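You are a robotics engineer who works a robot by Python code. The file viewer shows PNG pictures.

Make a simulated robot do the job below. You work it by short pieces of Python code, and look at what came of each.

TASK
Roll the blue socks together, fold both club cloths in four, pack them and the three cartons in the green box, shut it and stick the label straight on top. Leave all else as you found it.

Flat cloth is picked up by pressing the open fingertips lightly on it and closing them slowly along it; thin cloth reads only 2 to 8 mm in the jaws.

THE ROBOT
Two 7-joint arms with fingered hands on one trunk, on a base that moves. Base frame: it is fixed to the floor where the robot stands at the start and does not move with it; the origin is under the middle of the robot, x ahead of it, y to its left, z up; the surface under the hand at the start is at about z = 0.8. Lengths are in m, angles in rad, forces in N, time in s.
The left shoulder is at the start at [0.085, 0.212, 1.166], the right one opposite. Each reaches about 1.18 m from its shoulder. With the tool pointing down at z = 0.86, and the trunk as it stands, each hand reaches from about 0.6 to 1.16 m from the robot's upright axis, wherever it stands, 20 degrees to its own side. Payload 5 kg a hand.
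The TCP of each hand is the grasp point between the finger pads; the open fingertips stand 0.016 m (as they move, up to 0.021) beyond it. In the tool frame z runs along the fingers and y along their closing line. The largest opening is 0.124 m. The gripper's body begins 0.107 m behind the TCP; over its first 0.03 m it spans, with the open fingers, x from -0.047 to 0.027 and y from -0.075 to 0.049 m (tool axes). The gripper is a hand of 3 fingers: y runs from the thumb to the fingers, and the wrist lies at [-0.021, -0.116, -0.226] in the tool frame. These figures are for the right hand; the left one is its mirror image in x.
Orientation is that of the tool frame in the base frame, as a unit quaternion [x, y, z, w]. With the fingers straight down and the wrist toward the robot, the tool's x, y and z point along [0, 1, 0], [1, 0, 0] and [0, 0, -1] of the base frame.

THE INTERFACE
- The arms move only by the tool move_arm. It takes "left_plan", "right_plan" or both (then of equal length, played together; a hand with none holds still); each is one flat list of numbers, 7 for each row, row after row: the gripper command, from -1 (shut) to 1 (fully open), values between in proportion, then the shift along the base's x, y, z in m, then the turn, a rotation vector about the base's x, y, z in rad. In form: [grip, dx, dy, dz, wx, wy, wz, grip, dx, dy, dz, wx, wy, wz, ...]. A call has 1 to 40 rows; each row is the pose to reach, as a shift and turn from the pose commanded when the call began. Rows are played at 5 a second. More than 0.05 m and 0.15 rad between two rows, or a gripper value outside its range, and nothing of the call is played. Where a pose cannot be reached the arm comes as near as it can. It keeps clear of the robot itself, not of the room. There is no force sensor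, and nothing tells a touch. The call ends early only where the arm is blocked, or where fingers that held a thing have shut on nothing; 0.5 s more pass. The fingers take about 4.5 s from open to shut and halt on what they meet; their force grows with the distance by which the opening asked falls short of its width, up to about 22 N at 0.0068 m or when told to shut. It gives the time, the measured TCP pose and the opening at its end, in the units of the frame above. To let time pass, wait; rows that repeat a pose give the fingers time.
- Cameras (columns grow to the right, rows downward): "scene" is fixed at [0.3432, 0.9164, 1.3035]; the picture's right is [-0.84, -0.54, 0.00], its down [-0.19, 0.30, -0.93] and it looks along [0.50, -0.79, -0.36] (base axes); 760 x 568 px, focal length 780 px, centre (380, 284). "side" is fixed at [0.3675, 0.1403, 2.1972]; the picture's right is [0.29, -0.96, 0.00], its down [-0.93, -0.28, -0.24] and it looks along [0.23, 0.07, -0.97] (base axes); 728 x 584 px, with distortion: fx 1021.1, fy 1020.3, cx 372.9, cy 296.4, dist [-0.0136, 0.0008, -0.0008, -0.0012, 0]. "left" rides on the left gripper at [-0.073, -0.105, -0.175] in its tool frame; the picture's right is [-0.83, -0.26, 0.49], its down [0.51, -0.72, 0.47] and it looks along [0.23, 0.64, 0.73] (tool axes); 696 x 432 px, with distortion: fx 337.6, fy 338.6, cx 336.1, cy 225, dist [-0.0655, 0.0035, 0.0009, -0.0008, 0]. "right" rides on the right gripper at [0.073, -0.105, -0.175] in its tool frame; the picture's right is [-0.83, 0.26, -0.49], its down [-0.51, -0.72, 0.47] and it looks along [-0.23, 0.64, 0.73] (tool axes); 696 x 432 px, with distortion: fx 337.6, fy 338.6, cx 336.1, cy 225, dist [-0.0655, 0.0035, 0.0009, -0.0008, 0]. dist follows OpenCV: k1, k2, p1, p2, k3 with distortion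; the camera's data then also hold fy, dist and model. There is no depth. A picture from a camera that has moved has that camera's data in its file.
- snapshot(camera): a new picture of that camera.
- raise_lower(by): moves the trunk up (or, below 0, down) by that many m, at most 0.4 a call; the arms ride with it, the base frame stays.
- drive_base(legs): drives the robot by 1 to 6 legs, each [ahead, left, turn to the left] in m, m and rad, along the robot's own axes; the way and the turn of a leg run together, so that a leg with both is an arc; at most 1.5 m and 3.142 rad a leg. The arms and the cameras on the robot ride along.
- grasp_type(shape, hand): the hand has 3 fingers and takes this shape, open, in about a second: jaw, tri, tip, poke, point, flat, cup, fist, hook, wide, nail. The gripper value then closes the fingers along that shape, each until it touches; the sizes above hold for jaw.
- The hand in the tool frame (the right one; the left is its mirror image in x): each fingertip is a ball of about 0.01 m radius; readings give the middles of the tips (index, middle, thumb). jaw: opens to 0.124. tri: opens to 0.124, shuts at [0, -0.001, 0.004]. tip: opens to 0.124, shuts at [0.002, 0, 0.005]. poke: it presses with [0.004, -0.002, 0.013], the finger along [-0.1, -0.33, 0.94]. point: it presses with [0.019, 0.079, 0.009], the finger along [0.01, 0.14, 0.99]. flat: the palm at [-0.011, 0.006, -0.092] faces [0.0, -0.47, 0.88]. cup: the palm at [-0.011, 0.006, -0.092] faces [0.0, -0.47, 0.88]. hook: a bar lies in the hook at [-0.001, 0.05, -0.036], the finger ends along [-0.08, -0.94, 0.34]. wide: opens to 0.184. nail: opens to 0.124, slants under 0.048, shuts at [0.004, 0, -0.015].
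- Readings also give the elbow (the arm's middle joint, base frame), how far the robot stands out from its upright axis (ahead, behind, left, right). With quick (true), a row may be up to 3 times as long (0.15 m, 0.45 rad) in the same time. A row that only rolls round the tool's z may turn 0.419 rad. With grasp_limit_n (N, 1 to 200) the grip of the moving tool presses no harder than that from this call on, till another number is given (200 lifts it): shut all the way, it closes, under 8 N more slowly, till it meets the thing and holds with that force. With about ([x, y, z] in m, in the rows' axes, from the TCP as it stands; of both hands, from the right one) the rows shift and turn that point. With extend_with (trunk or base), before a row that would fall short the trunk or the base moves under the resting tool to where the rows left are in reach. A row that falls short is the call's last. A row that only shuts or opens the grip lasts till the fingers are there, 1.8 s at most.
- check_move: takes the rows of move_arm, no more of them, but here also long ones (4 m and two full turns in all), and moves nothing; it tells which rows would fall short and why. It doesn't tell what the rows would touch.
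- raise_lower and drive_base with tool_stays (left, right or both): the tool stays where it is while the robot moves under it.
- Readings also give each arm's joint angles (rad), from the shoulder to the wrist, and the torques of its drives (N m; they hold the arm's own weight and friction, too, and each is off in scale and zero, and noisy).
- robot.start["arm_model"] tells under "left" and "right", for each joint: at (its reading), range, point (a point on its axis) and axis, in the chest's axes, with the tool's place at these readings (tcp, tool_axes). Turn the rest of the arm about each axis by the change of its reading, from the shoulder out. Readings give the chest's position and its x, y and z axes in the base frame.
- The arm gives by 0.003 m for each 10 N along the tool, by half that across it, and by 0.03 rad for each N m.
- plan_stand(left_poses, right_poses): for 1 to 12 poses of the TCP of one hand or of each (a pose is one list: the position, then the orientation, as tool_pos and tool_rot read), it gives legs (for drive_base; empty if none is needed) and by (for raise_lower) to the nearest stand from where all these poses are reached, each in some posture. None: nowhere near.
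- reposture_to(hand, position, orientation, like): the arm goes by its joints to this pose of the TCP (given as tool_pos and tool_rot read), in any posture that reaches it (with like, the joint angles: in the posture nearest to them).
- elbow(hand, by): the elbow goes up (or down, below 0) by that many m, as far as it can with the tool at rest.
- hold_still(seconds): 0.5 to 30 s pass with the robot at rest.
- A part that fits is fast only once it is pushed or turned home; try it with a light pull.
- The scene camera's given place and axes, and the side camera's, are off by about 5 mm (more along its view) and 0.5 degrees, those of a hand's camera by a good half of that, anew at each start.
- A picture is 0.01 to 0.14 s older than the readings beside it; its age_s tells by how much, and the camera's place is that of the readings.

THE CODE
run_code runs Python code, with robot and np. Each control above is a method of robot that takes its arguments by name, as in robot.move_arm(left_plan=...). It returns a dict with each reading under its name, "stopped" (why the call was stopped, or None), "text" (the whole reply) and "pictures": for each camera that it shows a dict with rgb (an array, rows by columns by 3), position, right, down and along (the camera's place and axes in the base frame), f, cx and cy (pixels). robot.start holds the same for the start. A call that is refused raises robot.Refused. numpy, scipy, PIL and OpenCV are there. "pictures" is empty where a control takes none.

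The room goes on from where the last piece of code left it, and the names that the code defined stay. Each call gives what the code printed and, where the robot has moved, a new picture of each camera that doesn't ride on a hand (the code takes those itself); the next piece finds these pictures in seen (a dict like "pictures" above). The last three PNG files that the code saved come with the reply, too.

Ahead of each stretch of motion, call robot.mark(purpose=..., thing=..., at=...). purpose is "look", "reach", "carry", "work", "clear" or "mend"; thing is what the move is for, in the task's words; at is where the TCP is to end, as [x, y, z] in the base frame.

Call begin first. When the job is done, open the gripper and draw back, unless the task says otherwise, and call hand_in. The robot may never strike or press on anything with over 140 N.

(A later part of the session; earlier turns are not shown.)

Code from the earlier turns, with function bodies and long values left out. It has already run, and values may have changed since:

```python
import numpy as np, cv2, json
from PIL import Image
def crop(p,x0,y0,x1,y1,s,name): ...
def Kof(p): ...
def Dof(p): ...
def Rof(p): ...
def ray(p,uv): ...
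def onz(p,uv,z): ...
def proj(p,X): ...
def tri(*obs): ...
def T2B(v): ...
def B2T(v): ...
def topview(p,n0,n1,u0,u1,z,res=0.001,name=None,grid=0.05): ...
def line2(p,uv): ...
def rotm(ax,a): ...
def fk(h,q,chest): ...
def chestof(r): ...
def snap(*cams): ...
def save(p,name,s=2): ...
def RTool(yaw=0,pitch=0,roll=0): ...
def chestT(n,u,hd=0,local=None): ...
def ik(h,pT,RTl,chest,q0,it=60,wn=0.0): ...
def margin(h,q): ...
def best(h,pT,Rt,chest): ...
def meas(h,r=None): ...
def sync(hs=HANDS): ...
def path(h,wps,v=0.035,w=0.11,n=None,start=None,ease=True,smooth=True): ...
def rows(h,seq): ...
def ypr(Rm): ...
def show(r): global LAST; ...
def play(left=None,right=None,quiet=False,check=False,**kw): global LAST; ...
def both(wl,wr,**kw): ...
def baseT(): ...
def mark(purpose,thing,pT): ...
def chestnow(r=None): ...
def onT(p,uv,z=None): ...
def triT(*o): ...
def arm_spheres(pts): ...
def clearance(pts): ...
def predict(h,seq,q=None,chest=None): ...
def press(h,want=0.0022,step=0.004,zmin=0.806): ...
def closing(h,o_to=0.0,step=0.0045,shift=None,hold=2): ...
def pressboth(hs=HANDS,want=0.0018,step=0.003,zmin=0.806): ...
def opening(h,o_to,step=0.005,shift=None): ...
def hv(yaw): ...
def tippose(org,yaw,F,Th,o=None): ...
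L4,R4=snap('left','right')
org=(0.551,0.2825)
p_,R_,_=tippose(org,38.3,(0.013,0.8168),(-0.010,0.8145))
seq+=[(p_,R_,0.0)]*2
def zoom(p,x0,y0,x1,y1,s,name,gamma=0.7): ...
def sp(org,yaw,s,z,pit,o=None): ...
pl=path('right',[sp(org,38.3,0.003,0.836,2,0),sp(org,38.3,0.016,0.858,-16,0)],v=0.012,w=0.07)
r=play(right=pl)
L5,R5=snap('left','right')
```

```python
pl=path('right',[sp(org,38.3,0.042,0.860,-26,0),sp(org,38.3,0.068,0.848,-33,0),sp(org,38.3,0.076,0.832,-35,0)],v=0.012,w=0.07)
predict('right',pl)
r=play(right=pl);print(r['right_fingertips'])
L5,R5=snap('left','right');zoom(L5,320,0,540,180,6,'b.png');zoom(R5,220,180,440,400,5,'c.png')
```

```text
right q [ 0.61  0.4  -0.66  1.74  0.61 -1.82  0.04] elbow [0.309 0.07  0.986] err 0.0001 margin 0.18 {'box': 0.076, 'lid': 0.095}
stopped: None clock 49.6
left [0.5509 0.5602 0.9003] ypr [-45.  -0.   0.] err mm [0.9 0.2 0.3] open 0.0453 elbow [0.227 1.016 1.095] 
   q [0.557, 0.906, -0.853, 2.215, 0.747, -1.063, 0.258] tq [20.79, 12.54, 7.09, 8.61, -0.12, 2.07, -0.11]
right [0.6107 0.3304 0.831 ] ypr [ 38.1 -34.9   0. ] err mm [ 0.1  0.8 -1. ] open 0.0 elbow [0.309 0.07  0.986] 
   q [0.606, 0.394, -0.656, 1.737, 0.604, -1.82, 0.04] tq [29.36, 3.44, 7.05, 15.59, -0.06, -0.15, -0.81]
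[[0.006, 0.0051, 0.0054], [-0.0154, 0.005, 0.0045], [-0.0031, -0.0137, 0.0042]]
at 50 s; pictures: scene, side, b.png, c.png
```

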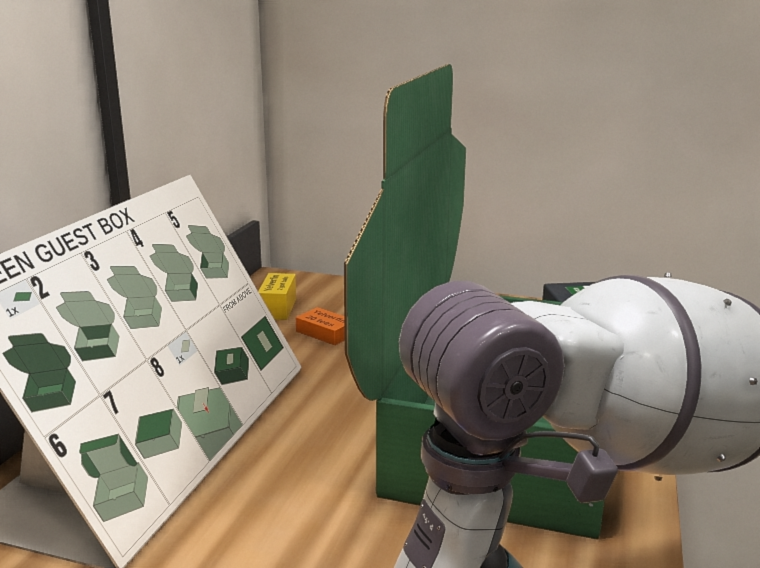

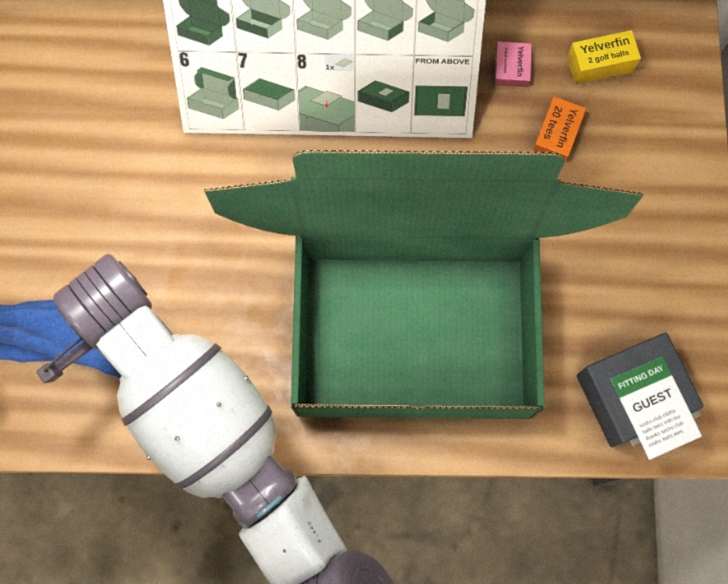

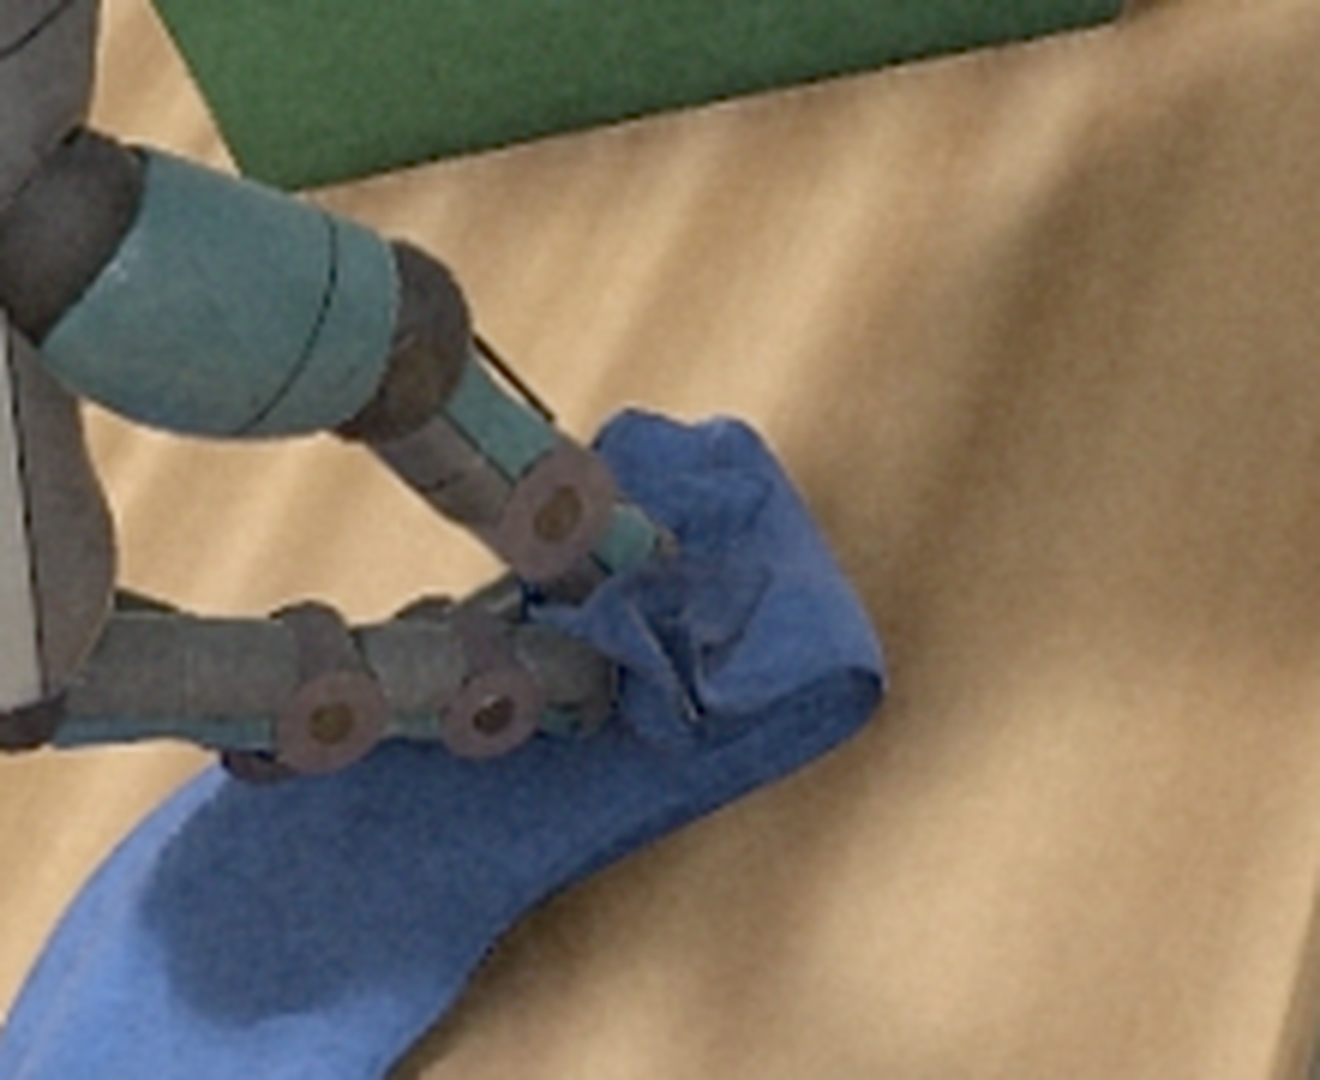

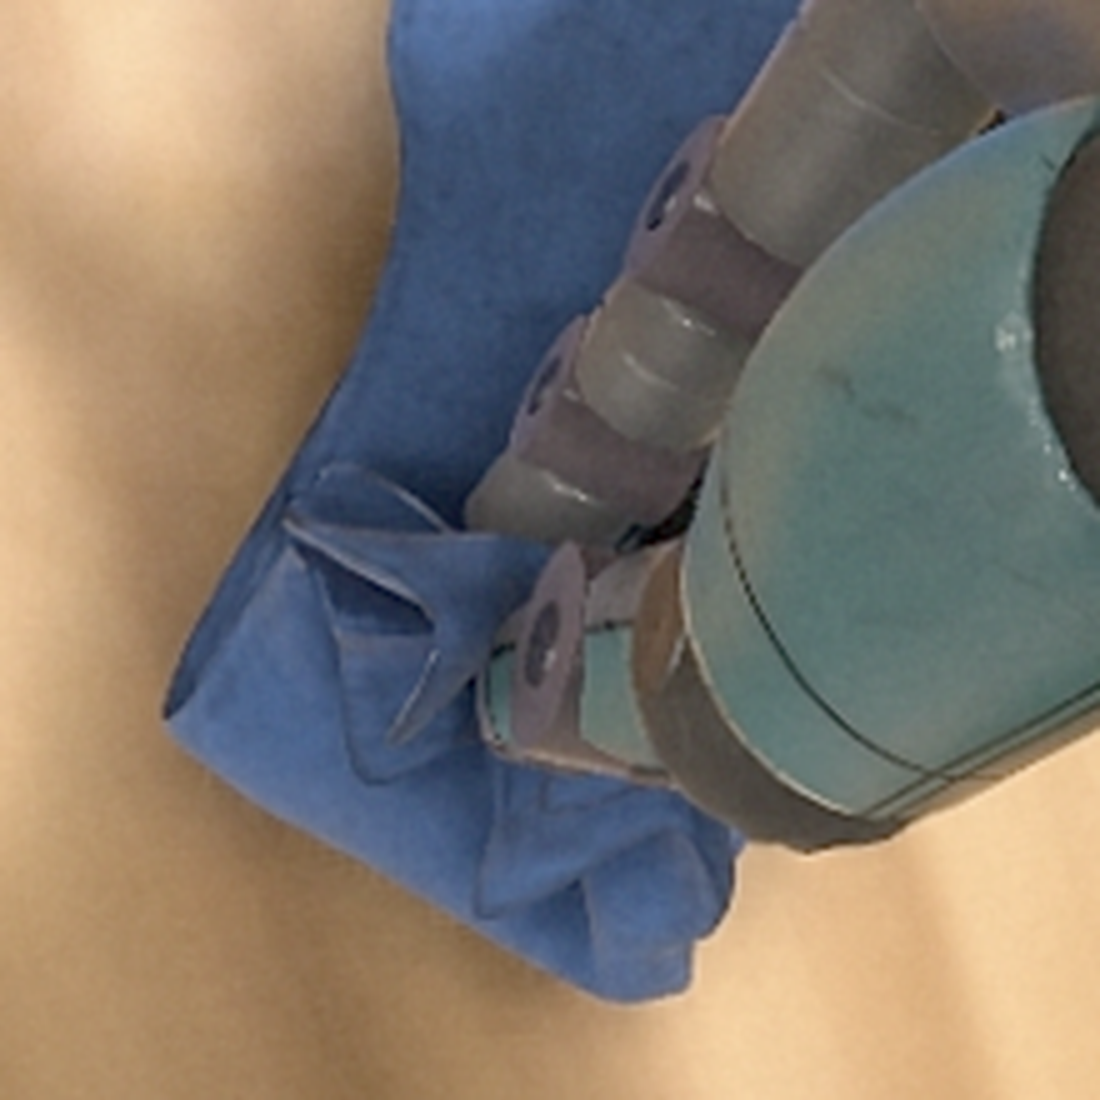

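```python
pl=[sp(org,38.3,0.076+0.010*f,0.832+0.011*f,-35+8*f,0.008+0.024*f) for f in np.linspace(0,1,6)[1:]]
pl+=path('right',[sp(org,38.3,0.088,0.866,-15,0.036),sp(org,38.3,0.05,0.872,15,0.036)],v=0.015,w=0.12,start=pl[-1])
r=play(right=pl);print(r['right_fingertips'])
L5,R5=snap('left','right');zoom(L5,320,0,540,180,6,'b.png');zoom(R5,180,150,460,430,4,'c.png')
```

```text
stopped: None clock 57.6
left [0.5508 0.5603 0.9002] ypr [-45.  -0.   0.] err mm [0.8 0.3 0.2] open 0.0453 elbow [0.227 1.016 1.095] 
   q [0.557, 0.906, -0.853, 2.215, 0.747, -1.061, 0.258] tq [21.55, 12.08, 7.11, 8.48, -0.2, 1.77, -0.17]
right [0.5907 0.3142 0.8713] ypr [38.4 15.1 -0.1] err mm [ 0.5  0.7 -0.7] open 0.0351 elbow [ 0.095 -0.029  0.973] 
   q [0.087, 0.6, -0.316, 2.143, 0.663, -0.929, -0.117] tq [15.46, 13.58, 6.74, 16.88, 0.2, 1.19, -0.67]
[[0.0089, 0.0271, 0.0047], [-0.0153, 0.0274, 0.0051], [-0.0007, -0.029, 0.0039]]
at 58 s; pictures: scene, side, b.png, c.png
```

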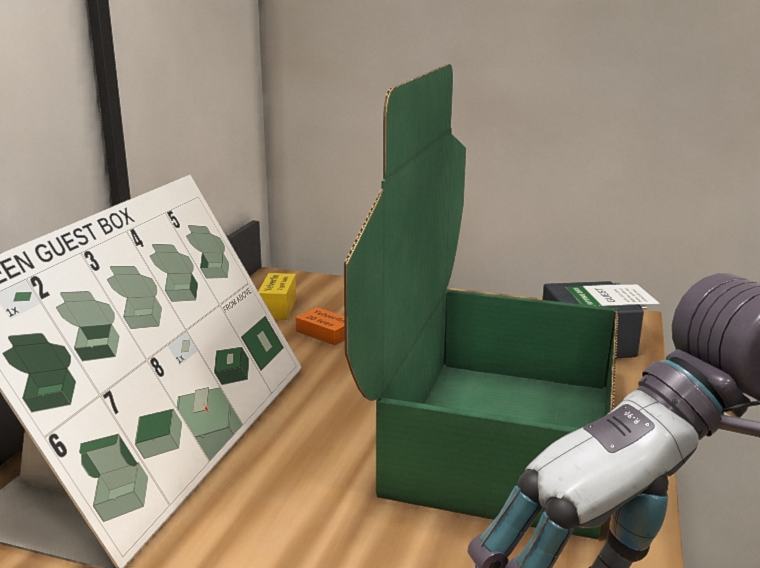

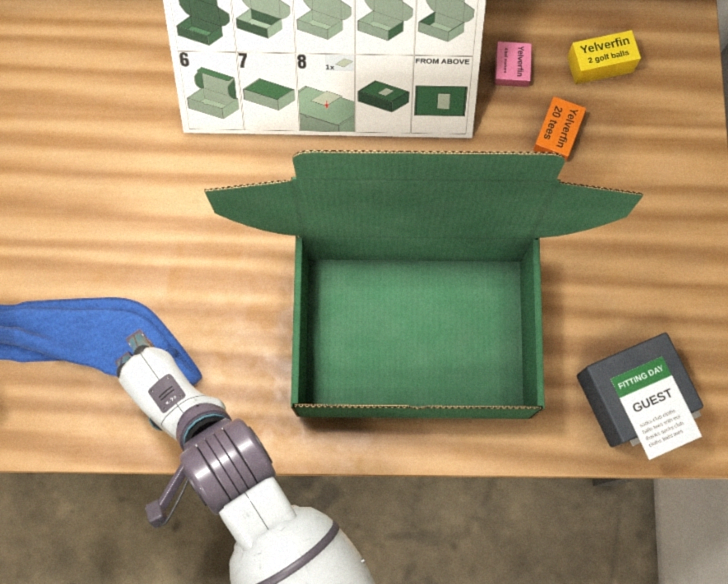

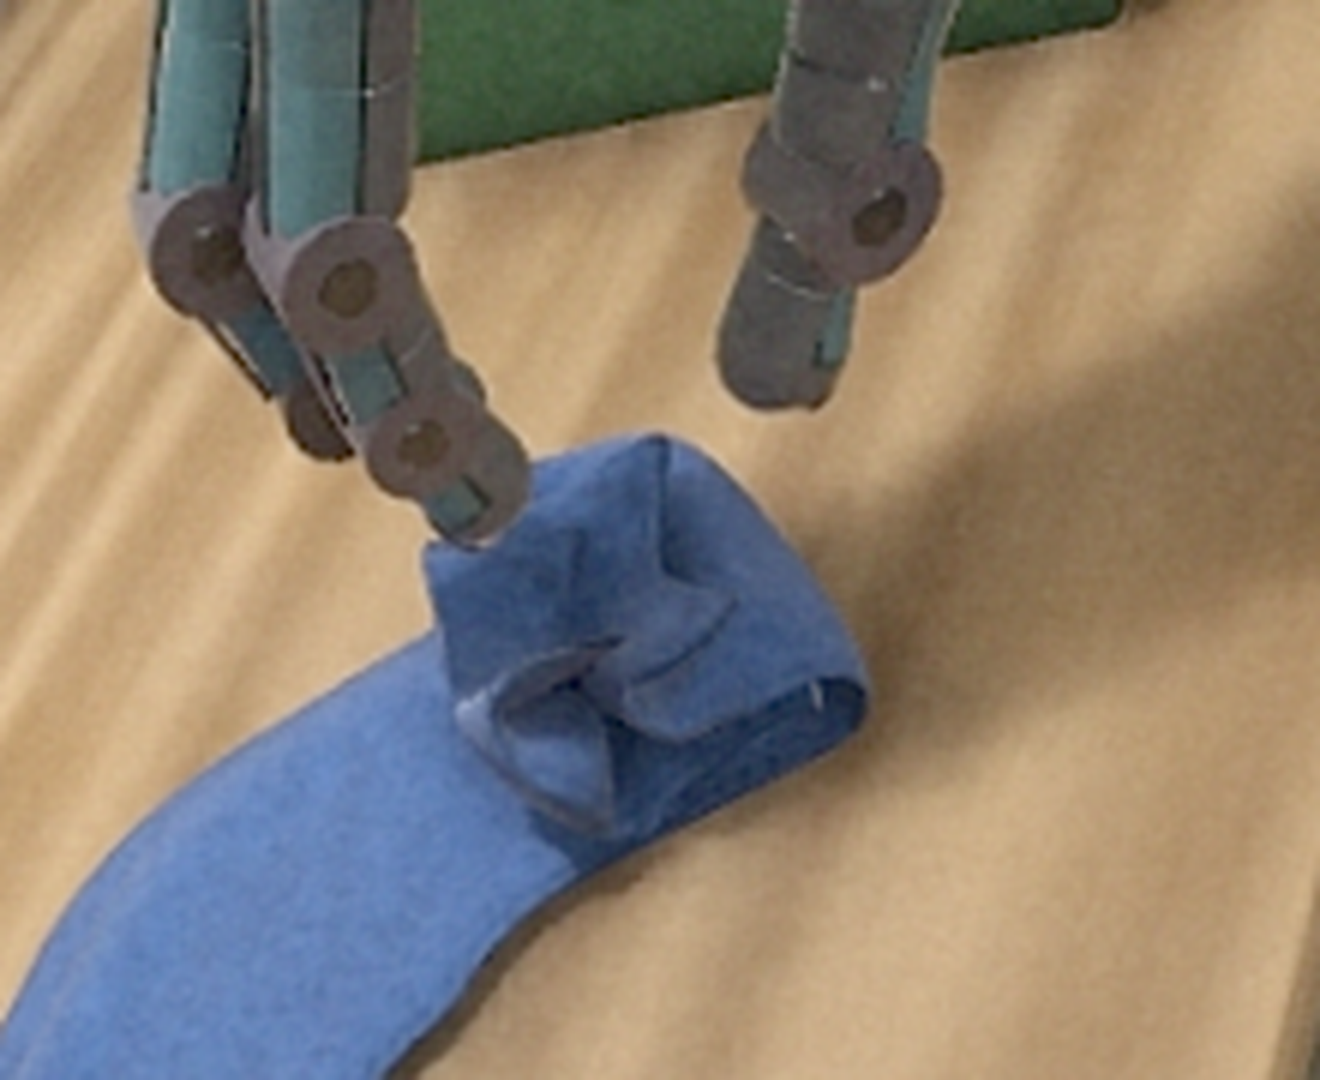

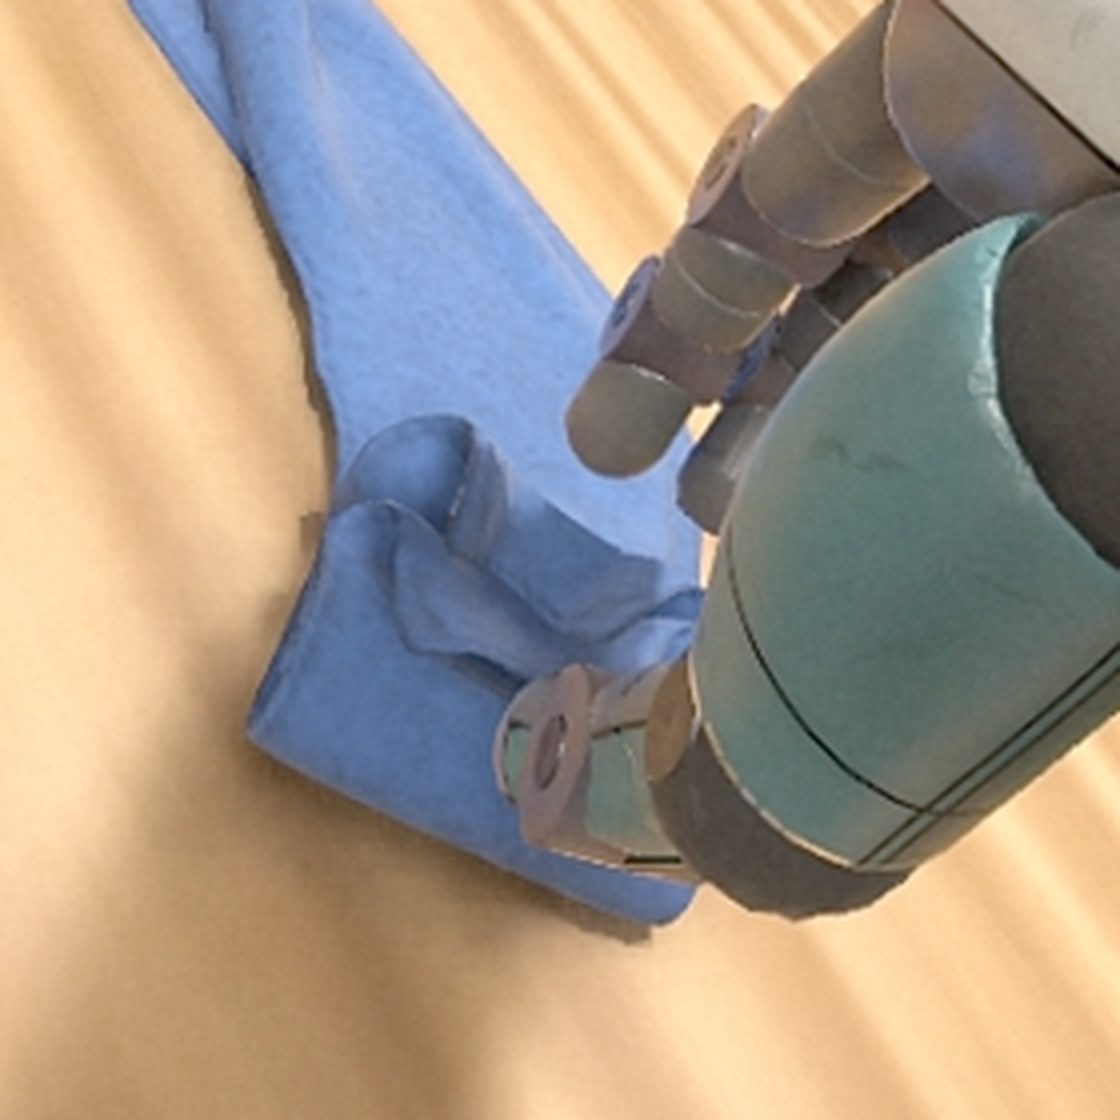

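```python
def tops(ps,n0,n1,u0,u1,z,res,name,grid=0.02):
    ims=[]
    for p in ps:
        q=dict(p);q['rgb']=(255*(p['rgb']/255.)**0.75).astype('u1')
        topview(q,n0,n1,u0,u1,z,res,'_t.png',grid);ims.append(Image.open('_t.png').copy())
    W=Image.new('RGB',(sum(i.width for i in ims),ims[0].height));x=0
    for i in ims: W.paste(i,(x,0));x+=i.width
    W.save(name)
tops([L5,R5,seen['side']],0.5,0.74,0.22,0.46,0.812,0.0004,'a.png')
print(triT((L5,(320+866/6,700/6)),(R5,(180+248/4,150+735/4))))
print(triT((L5,(320+665/6,435/6)),(R5,(180+680/4,150+920/4))))
```

```text
(array([0.553 , 0.3329, 0.8116]), [0.0017, 0.0017])
(array([0.6084, 0.267 , 0.817 ]), [0.0001, 0.0001])
at 58 s; pictures: _t.png, a.png
```

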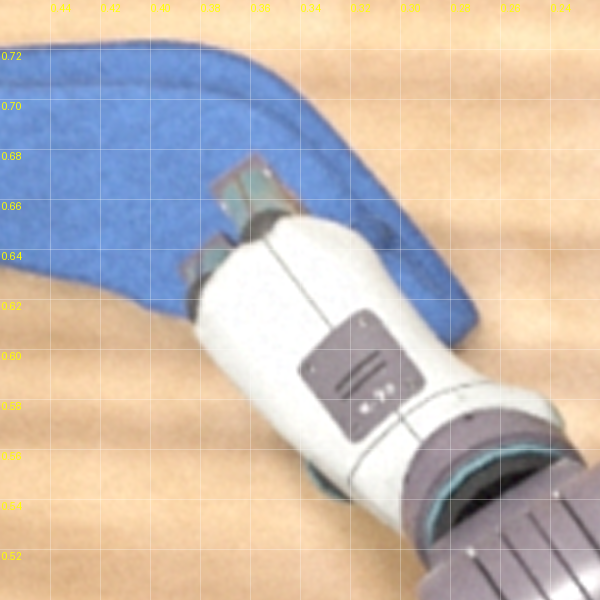

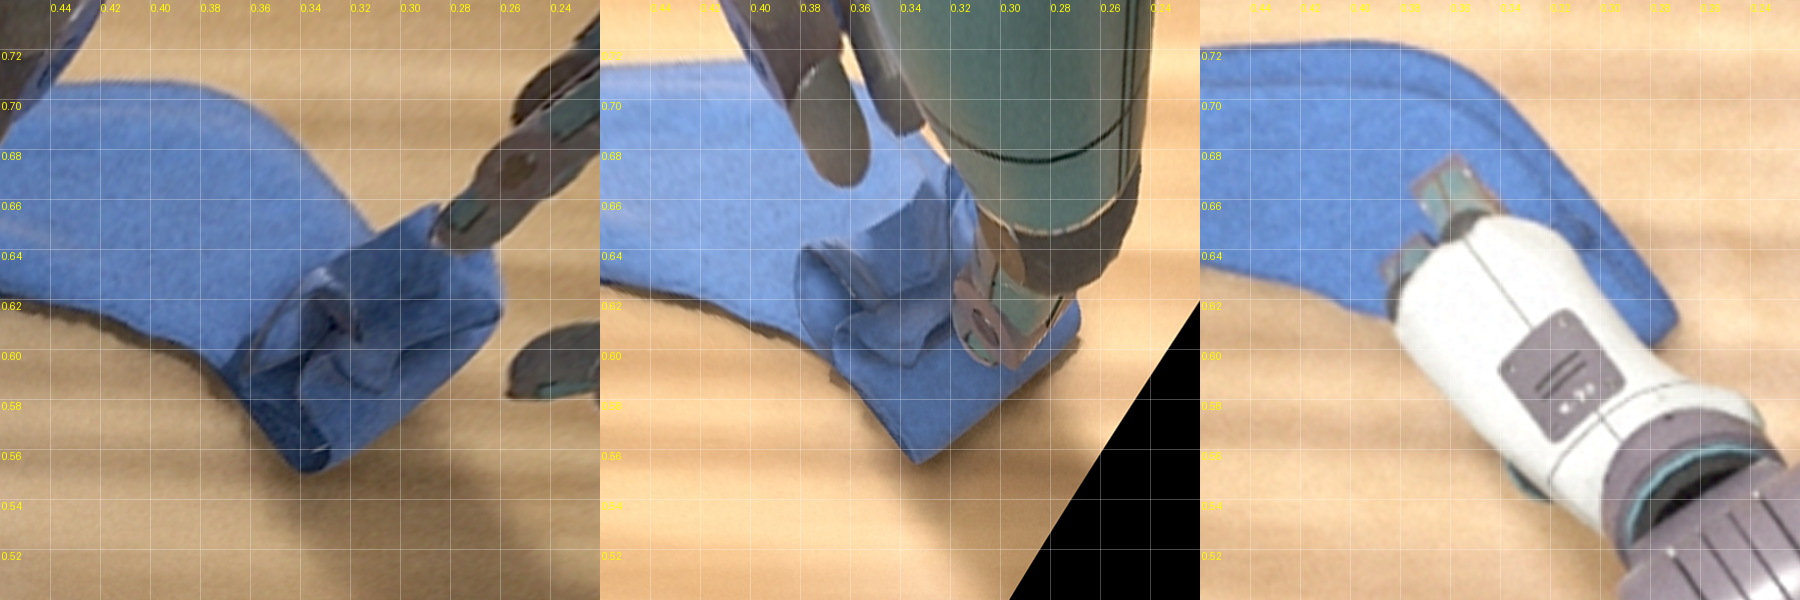

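```python
ZC=0.8155
def grabfold(h,org,yaw,sF=0.033,zF=0.007,sT=-0.017,sF2=0.029,zF2=0.008,zc=None,gap=0.024):
    zc=zc or ZC
    a=tippose(org,yaw,(sF,zc+zF),(sT,zc))
    hi=(a[0]+[0,0,0.028]-0.004*hv(yaw),a[1],a[2])
    seq=path(h,[hi,a],v=0.016,w=0.11)
    n=max(3,int(np.ceil((sF-sT-gap-0.008)/0.0047)))
    for f in np.linspace(0,1,n+1)[1:]:
        f2=f*0.85
        seq.append(tippose(org,yaw,(sF+(sF2-sF)*f2,zc+zF+(zF2-zF)*f2),(sT+(sF2-gap-sT)*f2,zc)))
    p_,R_,_=tippose(org,yaw,(sF2,zc+zF2),(sF2-gap,zc))
    return seq+[(p_,R_,0.0)]*2
org=(0.5805,0.301)
pl=grabfold('right',org,40)
print([round(x[2],4) for x in pl]);predict('right',pl)
r=play(right=pl);print(r['right_fingertips'])
L5,R5=snap('left','right');zoom(L5,320,0,540,180,6,'b.png');zoom(R5,180,150,460,430,4,'c.png')
```

```text
[np.float64(0.029), np.float64(0.029), np.float64(0.029), np.float64(0.029), np.float64(0.0236), np.float64(0.0182), np.float64(0.0128), np.float64(0.0075), 0.0, 0.0]
right q [ 0.05  0.61 -0.34  2.04  0.73 -0.75 -0.24] elbow [ 0.079 -0.032  0.975] err 0.0003 margin 0.38 {'box': 0.06}
stopped: None clock 60.1
left [0.5502 0.5604 0.8999] ypr [-45.   -0.1   0.1] err mm [ 0.2  0.4 -0.1] open 0.0453 elbow [0.227 1.016 1.095] 
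   q [0.555, 0.906, -0.855, 2.213, 0.747, -1.061, 0.258] tq [21.65, 12.11, 7.37, 8.8, -0.13, 1.82, -0.08]
right [0.5932 0.3116 0.8265] ypr [40.  18.5 -0. ] err mm [ 0.  -0.   2.4] open 0.0 elbow [ 0.081 -0.034  0.977] 
   q [0.052, 0.616, -0.344, 2.047, 0.73, -0.747, -0.223] tq [10.98, 14.13, 3.51, 13.06, -0.05, -0.18, -0.76]
[[0.0086, 0.0076, 0.0067], [-0.0161, 0.0121, 0.0053], [0.0003, -0.0124, 0.0041]]
at 61 s; pictures: scene, side, b.png, c.png
```

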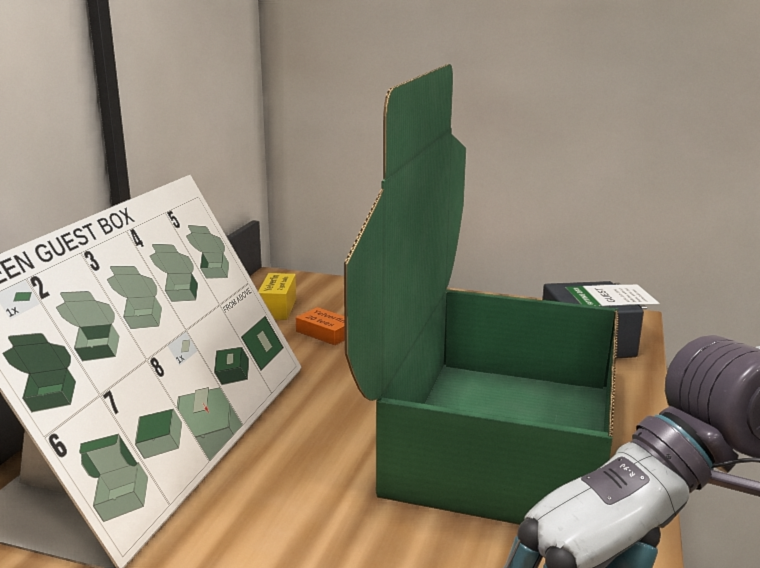

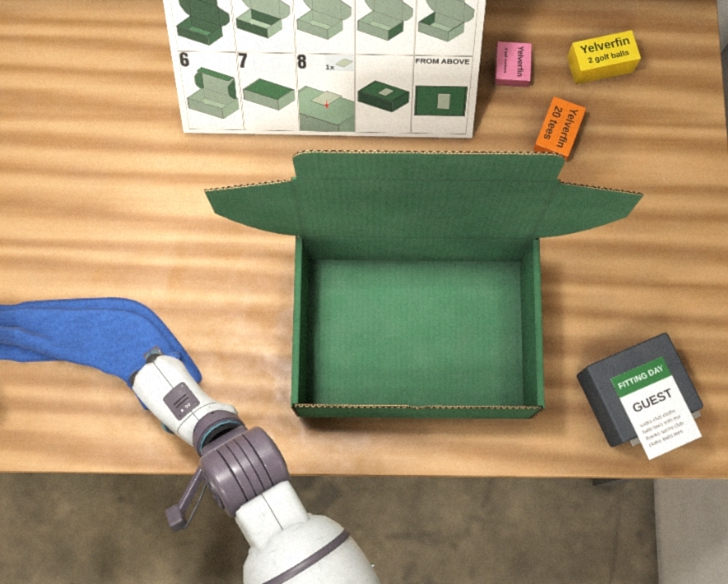

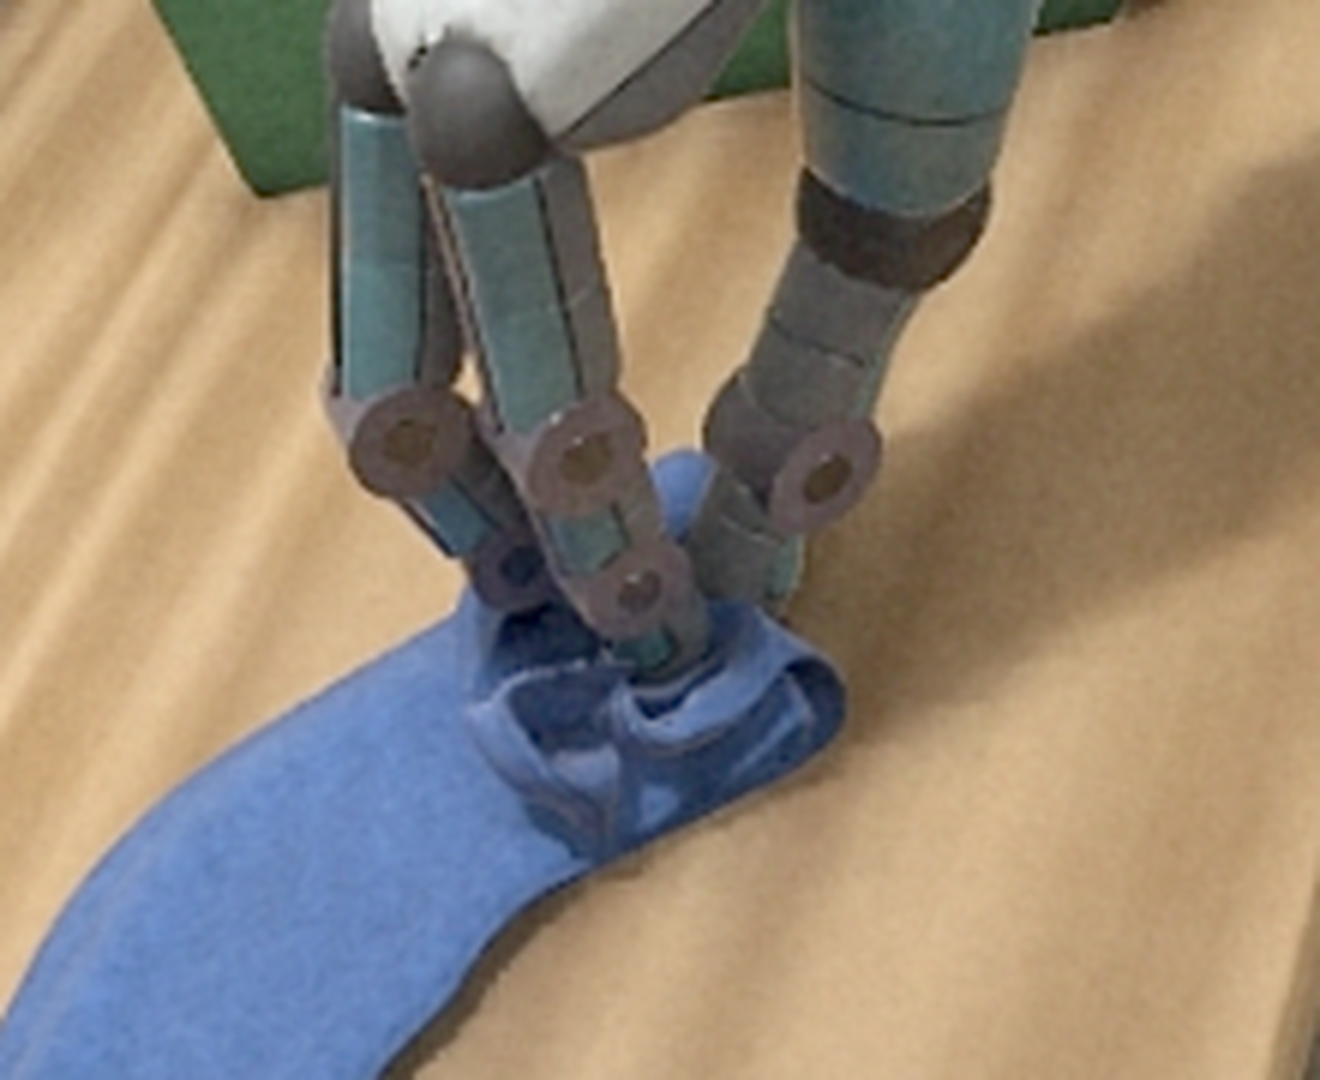

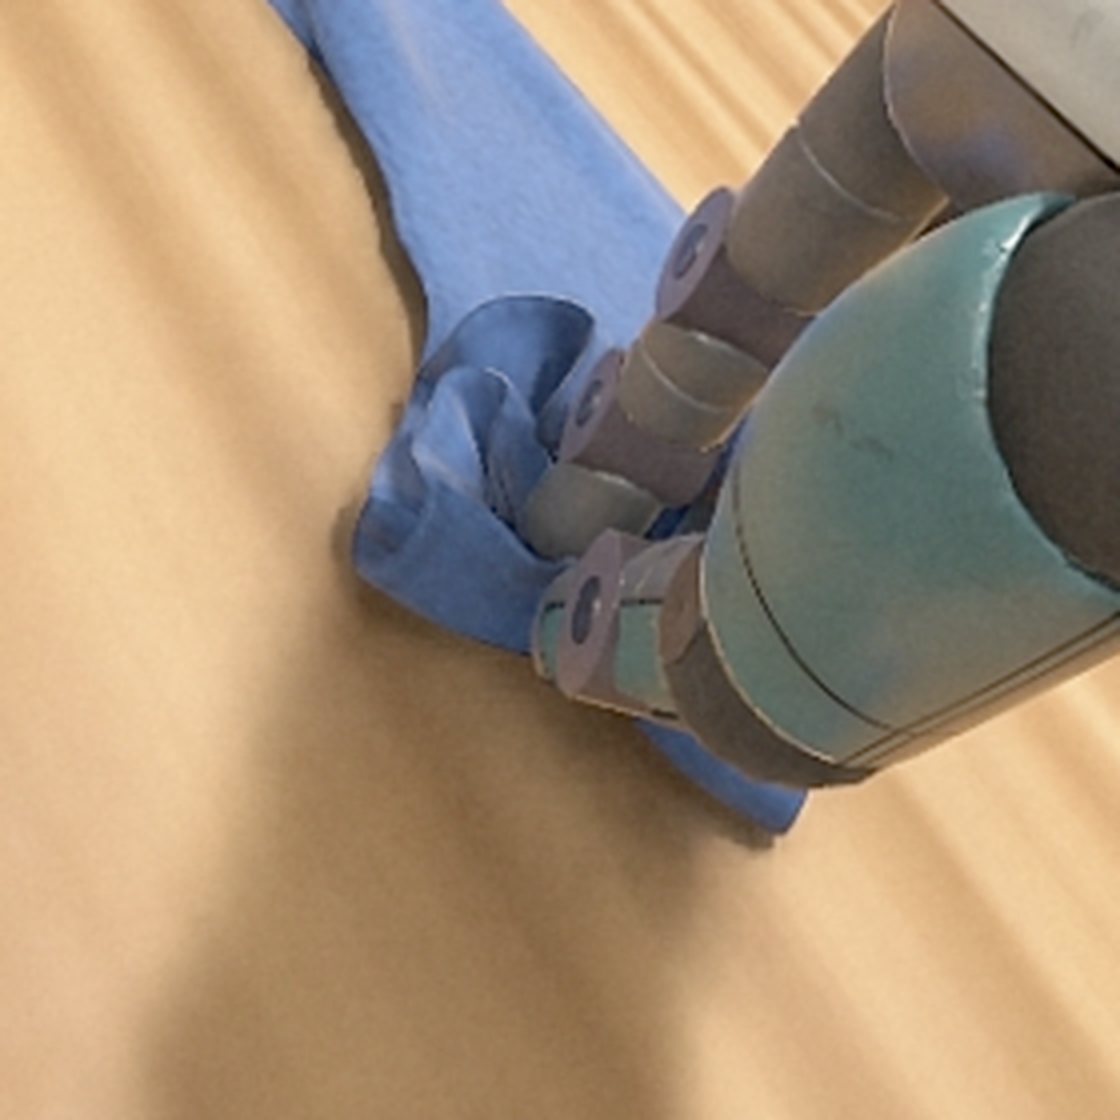

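```python
pl=path('right',[sp(org,40,0.019,0.840,12,0),sp(org,40,0.036,0.860,-6,0),(sp(org,40,0.052,0.864,0,0)[0],RTool(44,-18),0)],v=0.012,w=0.09)
r=play(right=pl);print(r['right_fingertips'])
L5,R5=snap('left','right');zoom(L5,320,0,540,180,6,'b.png');zoom(R5,180,150,460,430,4,'c.png')
```

```text
stopped: None clock 63.2
left [0.5508 0.5601 0.9003] ypr [-45.   -0.1   0.1] err mm [0.8 0.1 0.3] open 0.0453 elbow [0.227 1.016 1.095] 
   q [0.557, 0.906, -0.853, 2.215, 0.747, -1.063, 0.258] tq [21.11, 11.98, 8.06, 9.48, -0.06, 2.07, -0.18]
right [0.6203 0.3346 0.8629] ypr [ 44.1 -17.9   0.1] err mm [-0.   0.2 -1.1] open 0.0 elbow [0.272 0.029 0.985] 
   q [0.525, 0.482, -0.579, 1.909, 0.667, -1.597, -0.049] tq [26.98, 6.07, 7.33, 15.69, 0.05, 0.3, -0.7]
[[0.0069, 0.0085, 0.0049], [-0.0146, 0.0053, 0.0029], [-0.0006, -0.0088, 0.0029]]
at 63 s; pictures: scene, side, b.png, c.png
```

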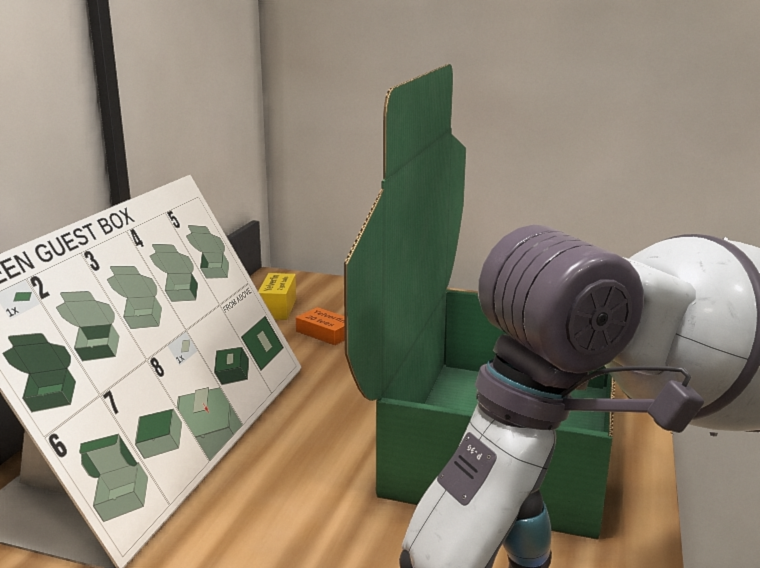

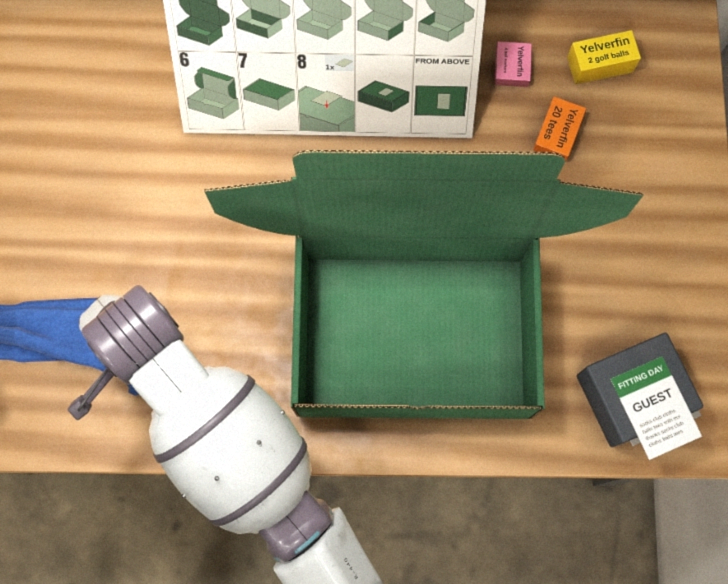

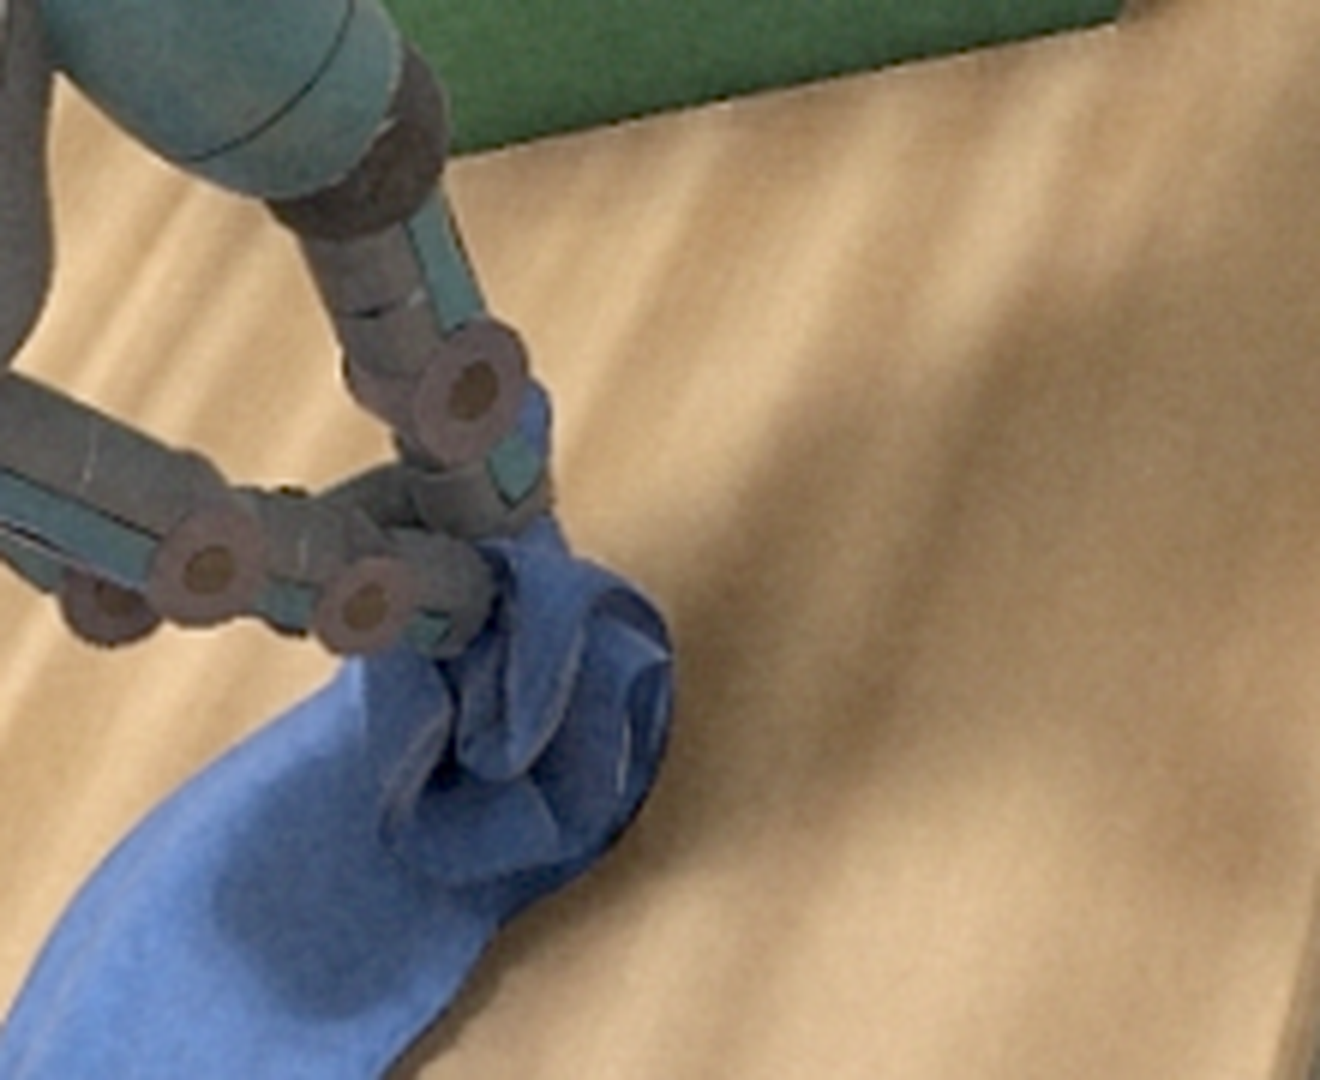

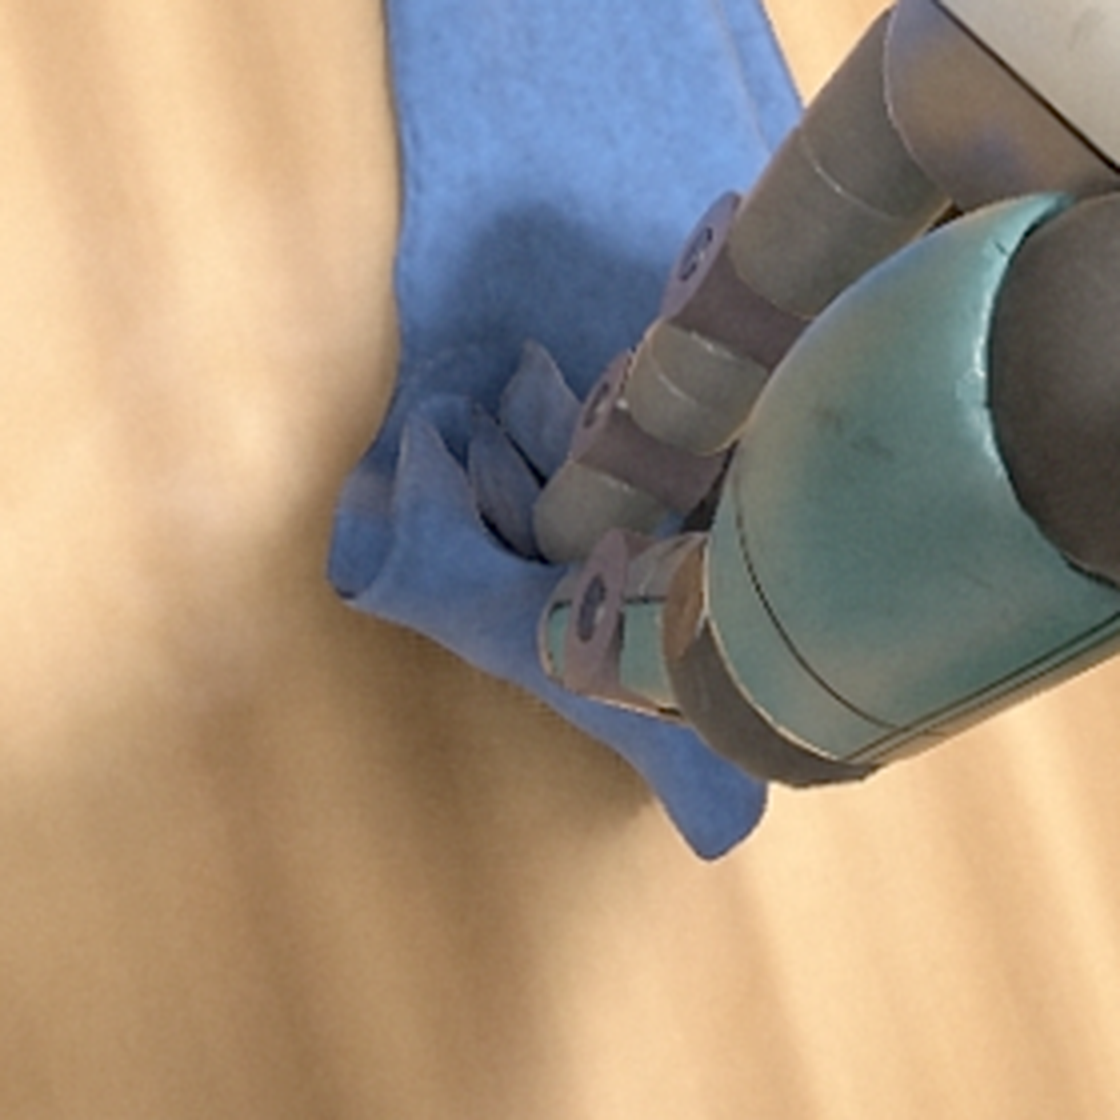

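```python
pl=path('right',[((0.638,0.352,0.860),RTool(48,-28),0),((0.650,0.366,0.845),RTool(52,-36),0)],v=0.012,w=0.08)
predict('right',pl)
r=play(right=pl);print(r['right_fingertips'])
L5,R5=snap('left','right');zoom(L5,300,0,520,180,6,'b.png');zoom(R5,180,150,460,430,4,'c.png')
```

```text
right q [ 0.74  0.34 -0.76  1.61  0.66 -1.81 -0.14] elbow [0.362 0.099 1.01 ] err 0.0 margin 0.2 {'box': 0.088, 'lid': 0.096}
stopped: None clock 64.8
left [0.5509 0.5604 0.9001] ypr [-45.  -0.   0.] err mm [0.9 0.4 0.1] open 0.0453 elbow [0.227 1.016 1.095] 
   q [0.557, 0.906, -0.853, 2.215, 0.747, -1.063, 0.258] tq [21.18, 12.54, 7.54, 7.74, -0.07, 2.14, -0.21]
right [0.6504 0.3662 0.8439] ypr [ 52.1 -36.3  -0.2] err mm [ 0.4  0.2 -1.1] open 0.0 elbow [0.362 0.1   1.011] 
   q [0.742, 0.335, -0.764, 1.611, 0.651, -1.813, -0.145] tq [34.01, -0.76, 7.82, 15.26, -0.06, -0.28, -0.84]
[[0.0069, 0.0085, 0.0049], [-0.0146, 0.0053, 0.0029], [-0.0008, -0.0084, 0.0028]]
at 65 s; pictures: scene, side, b.png, c.png
```

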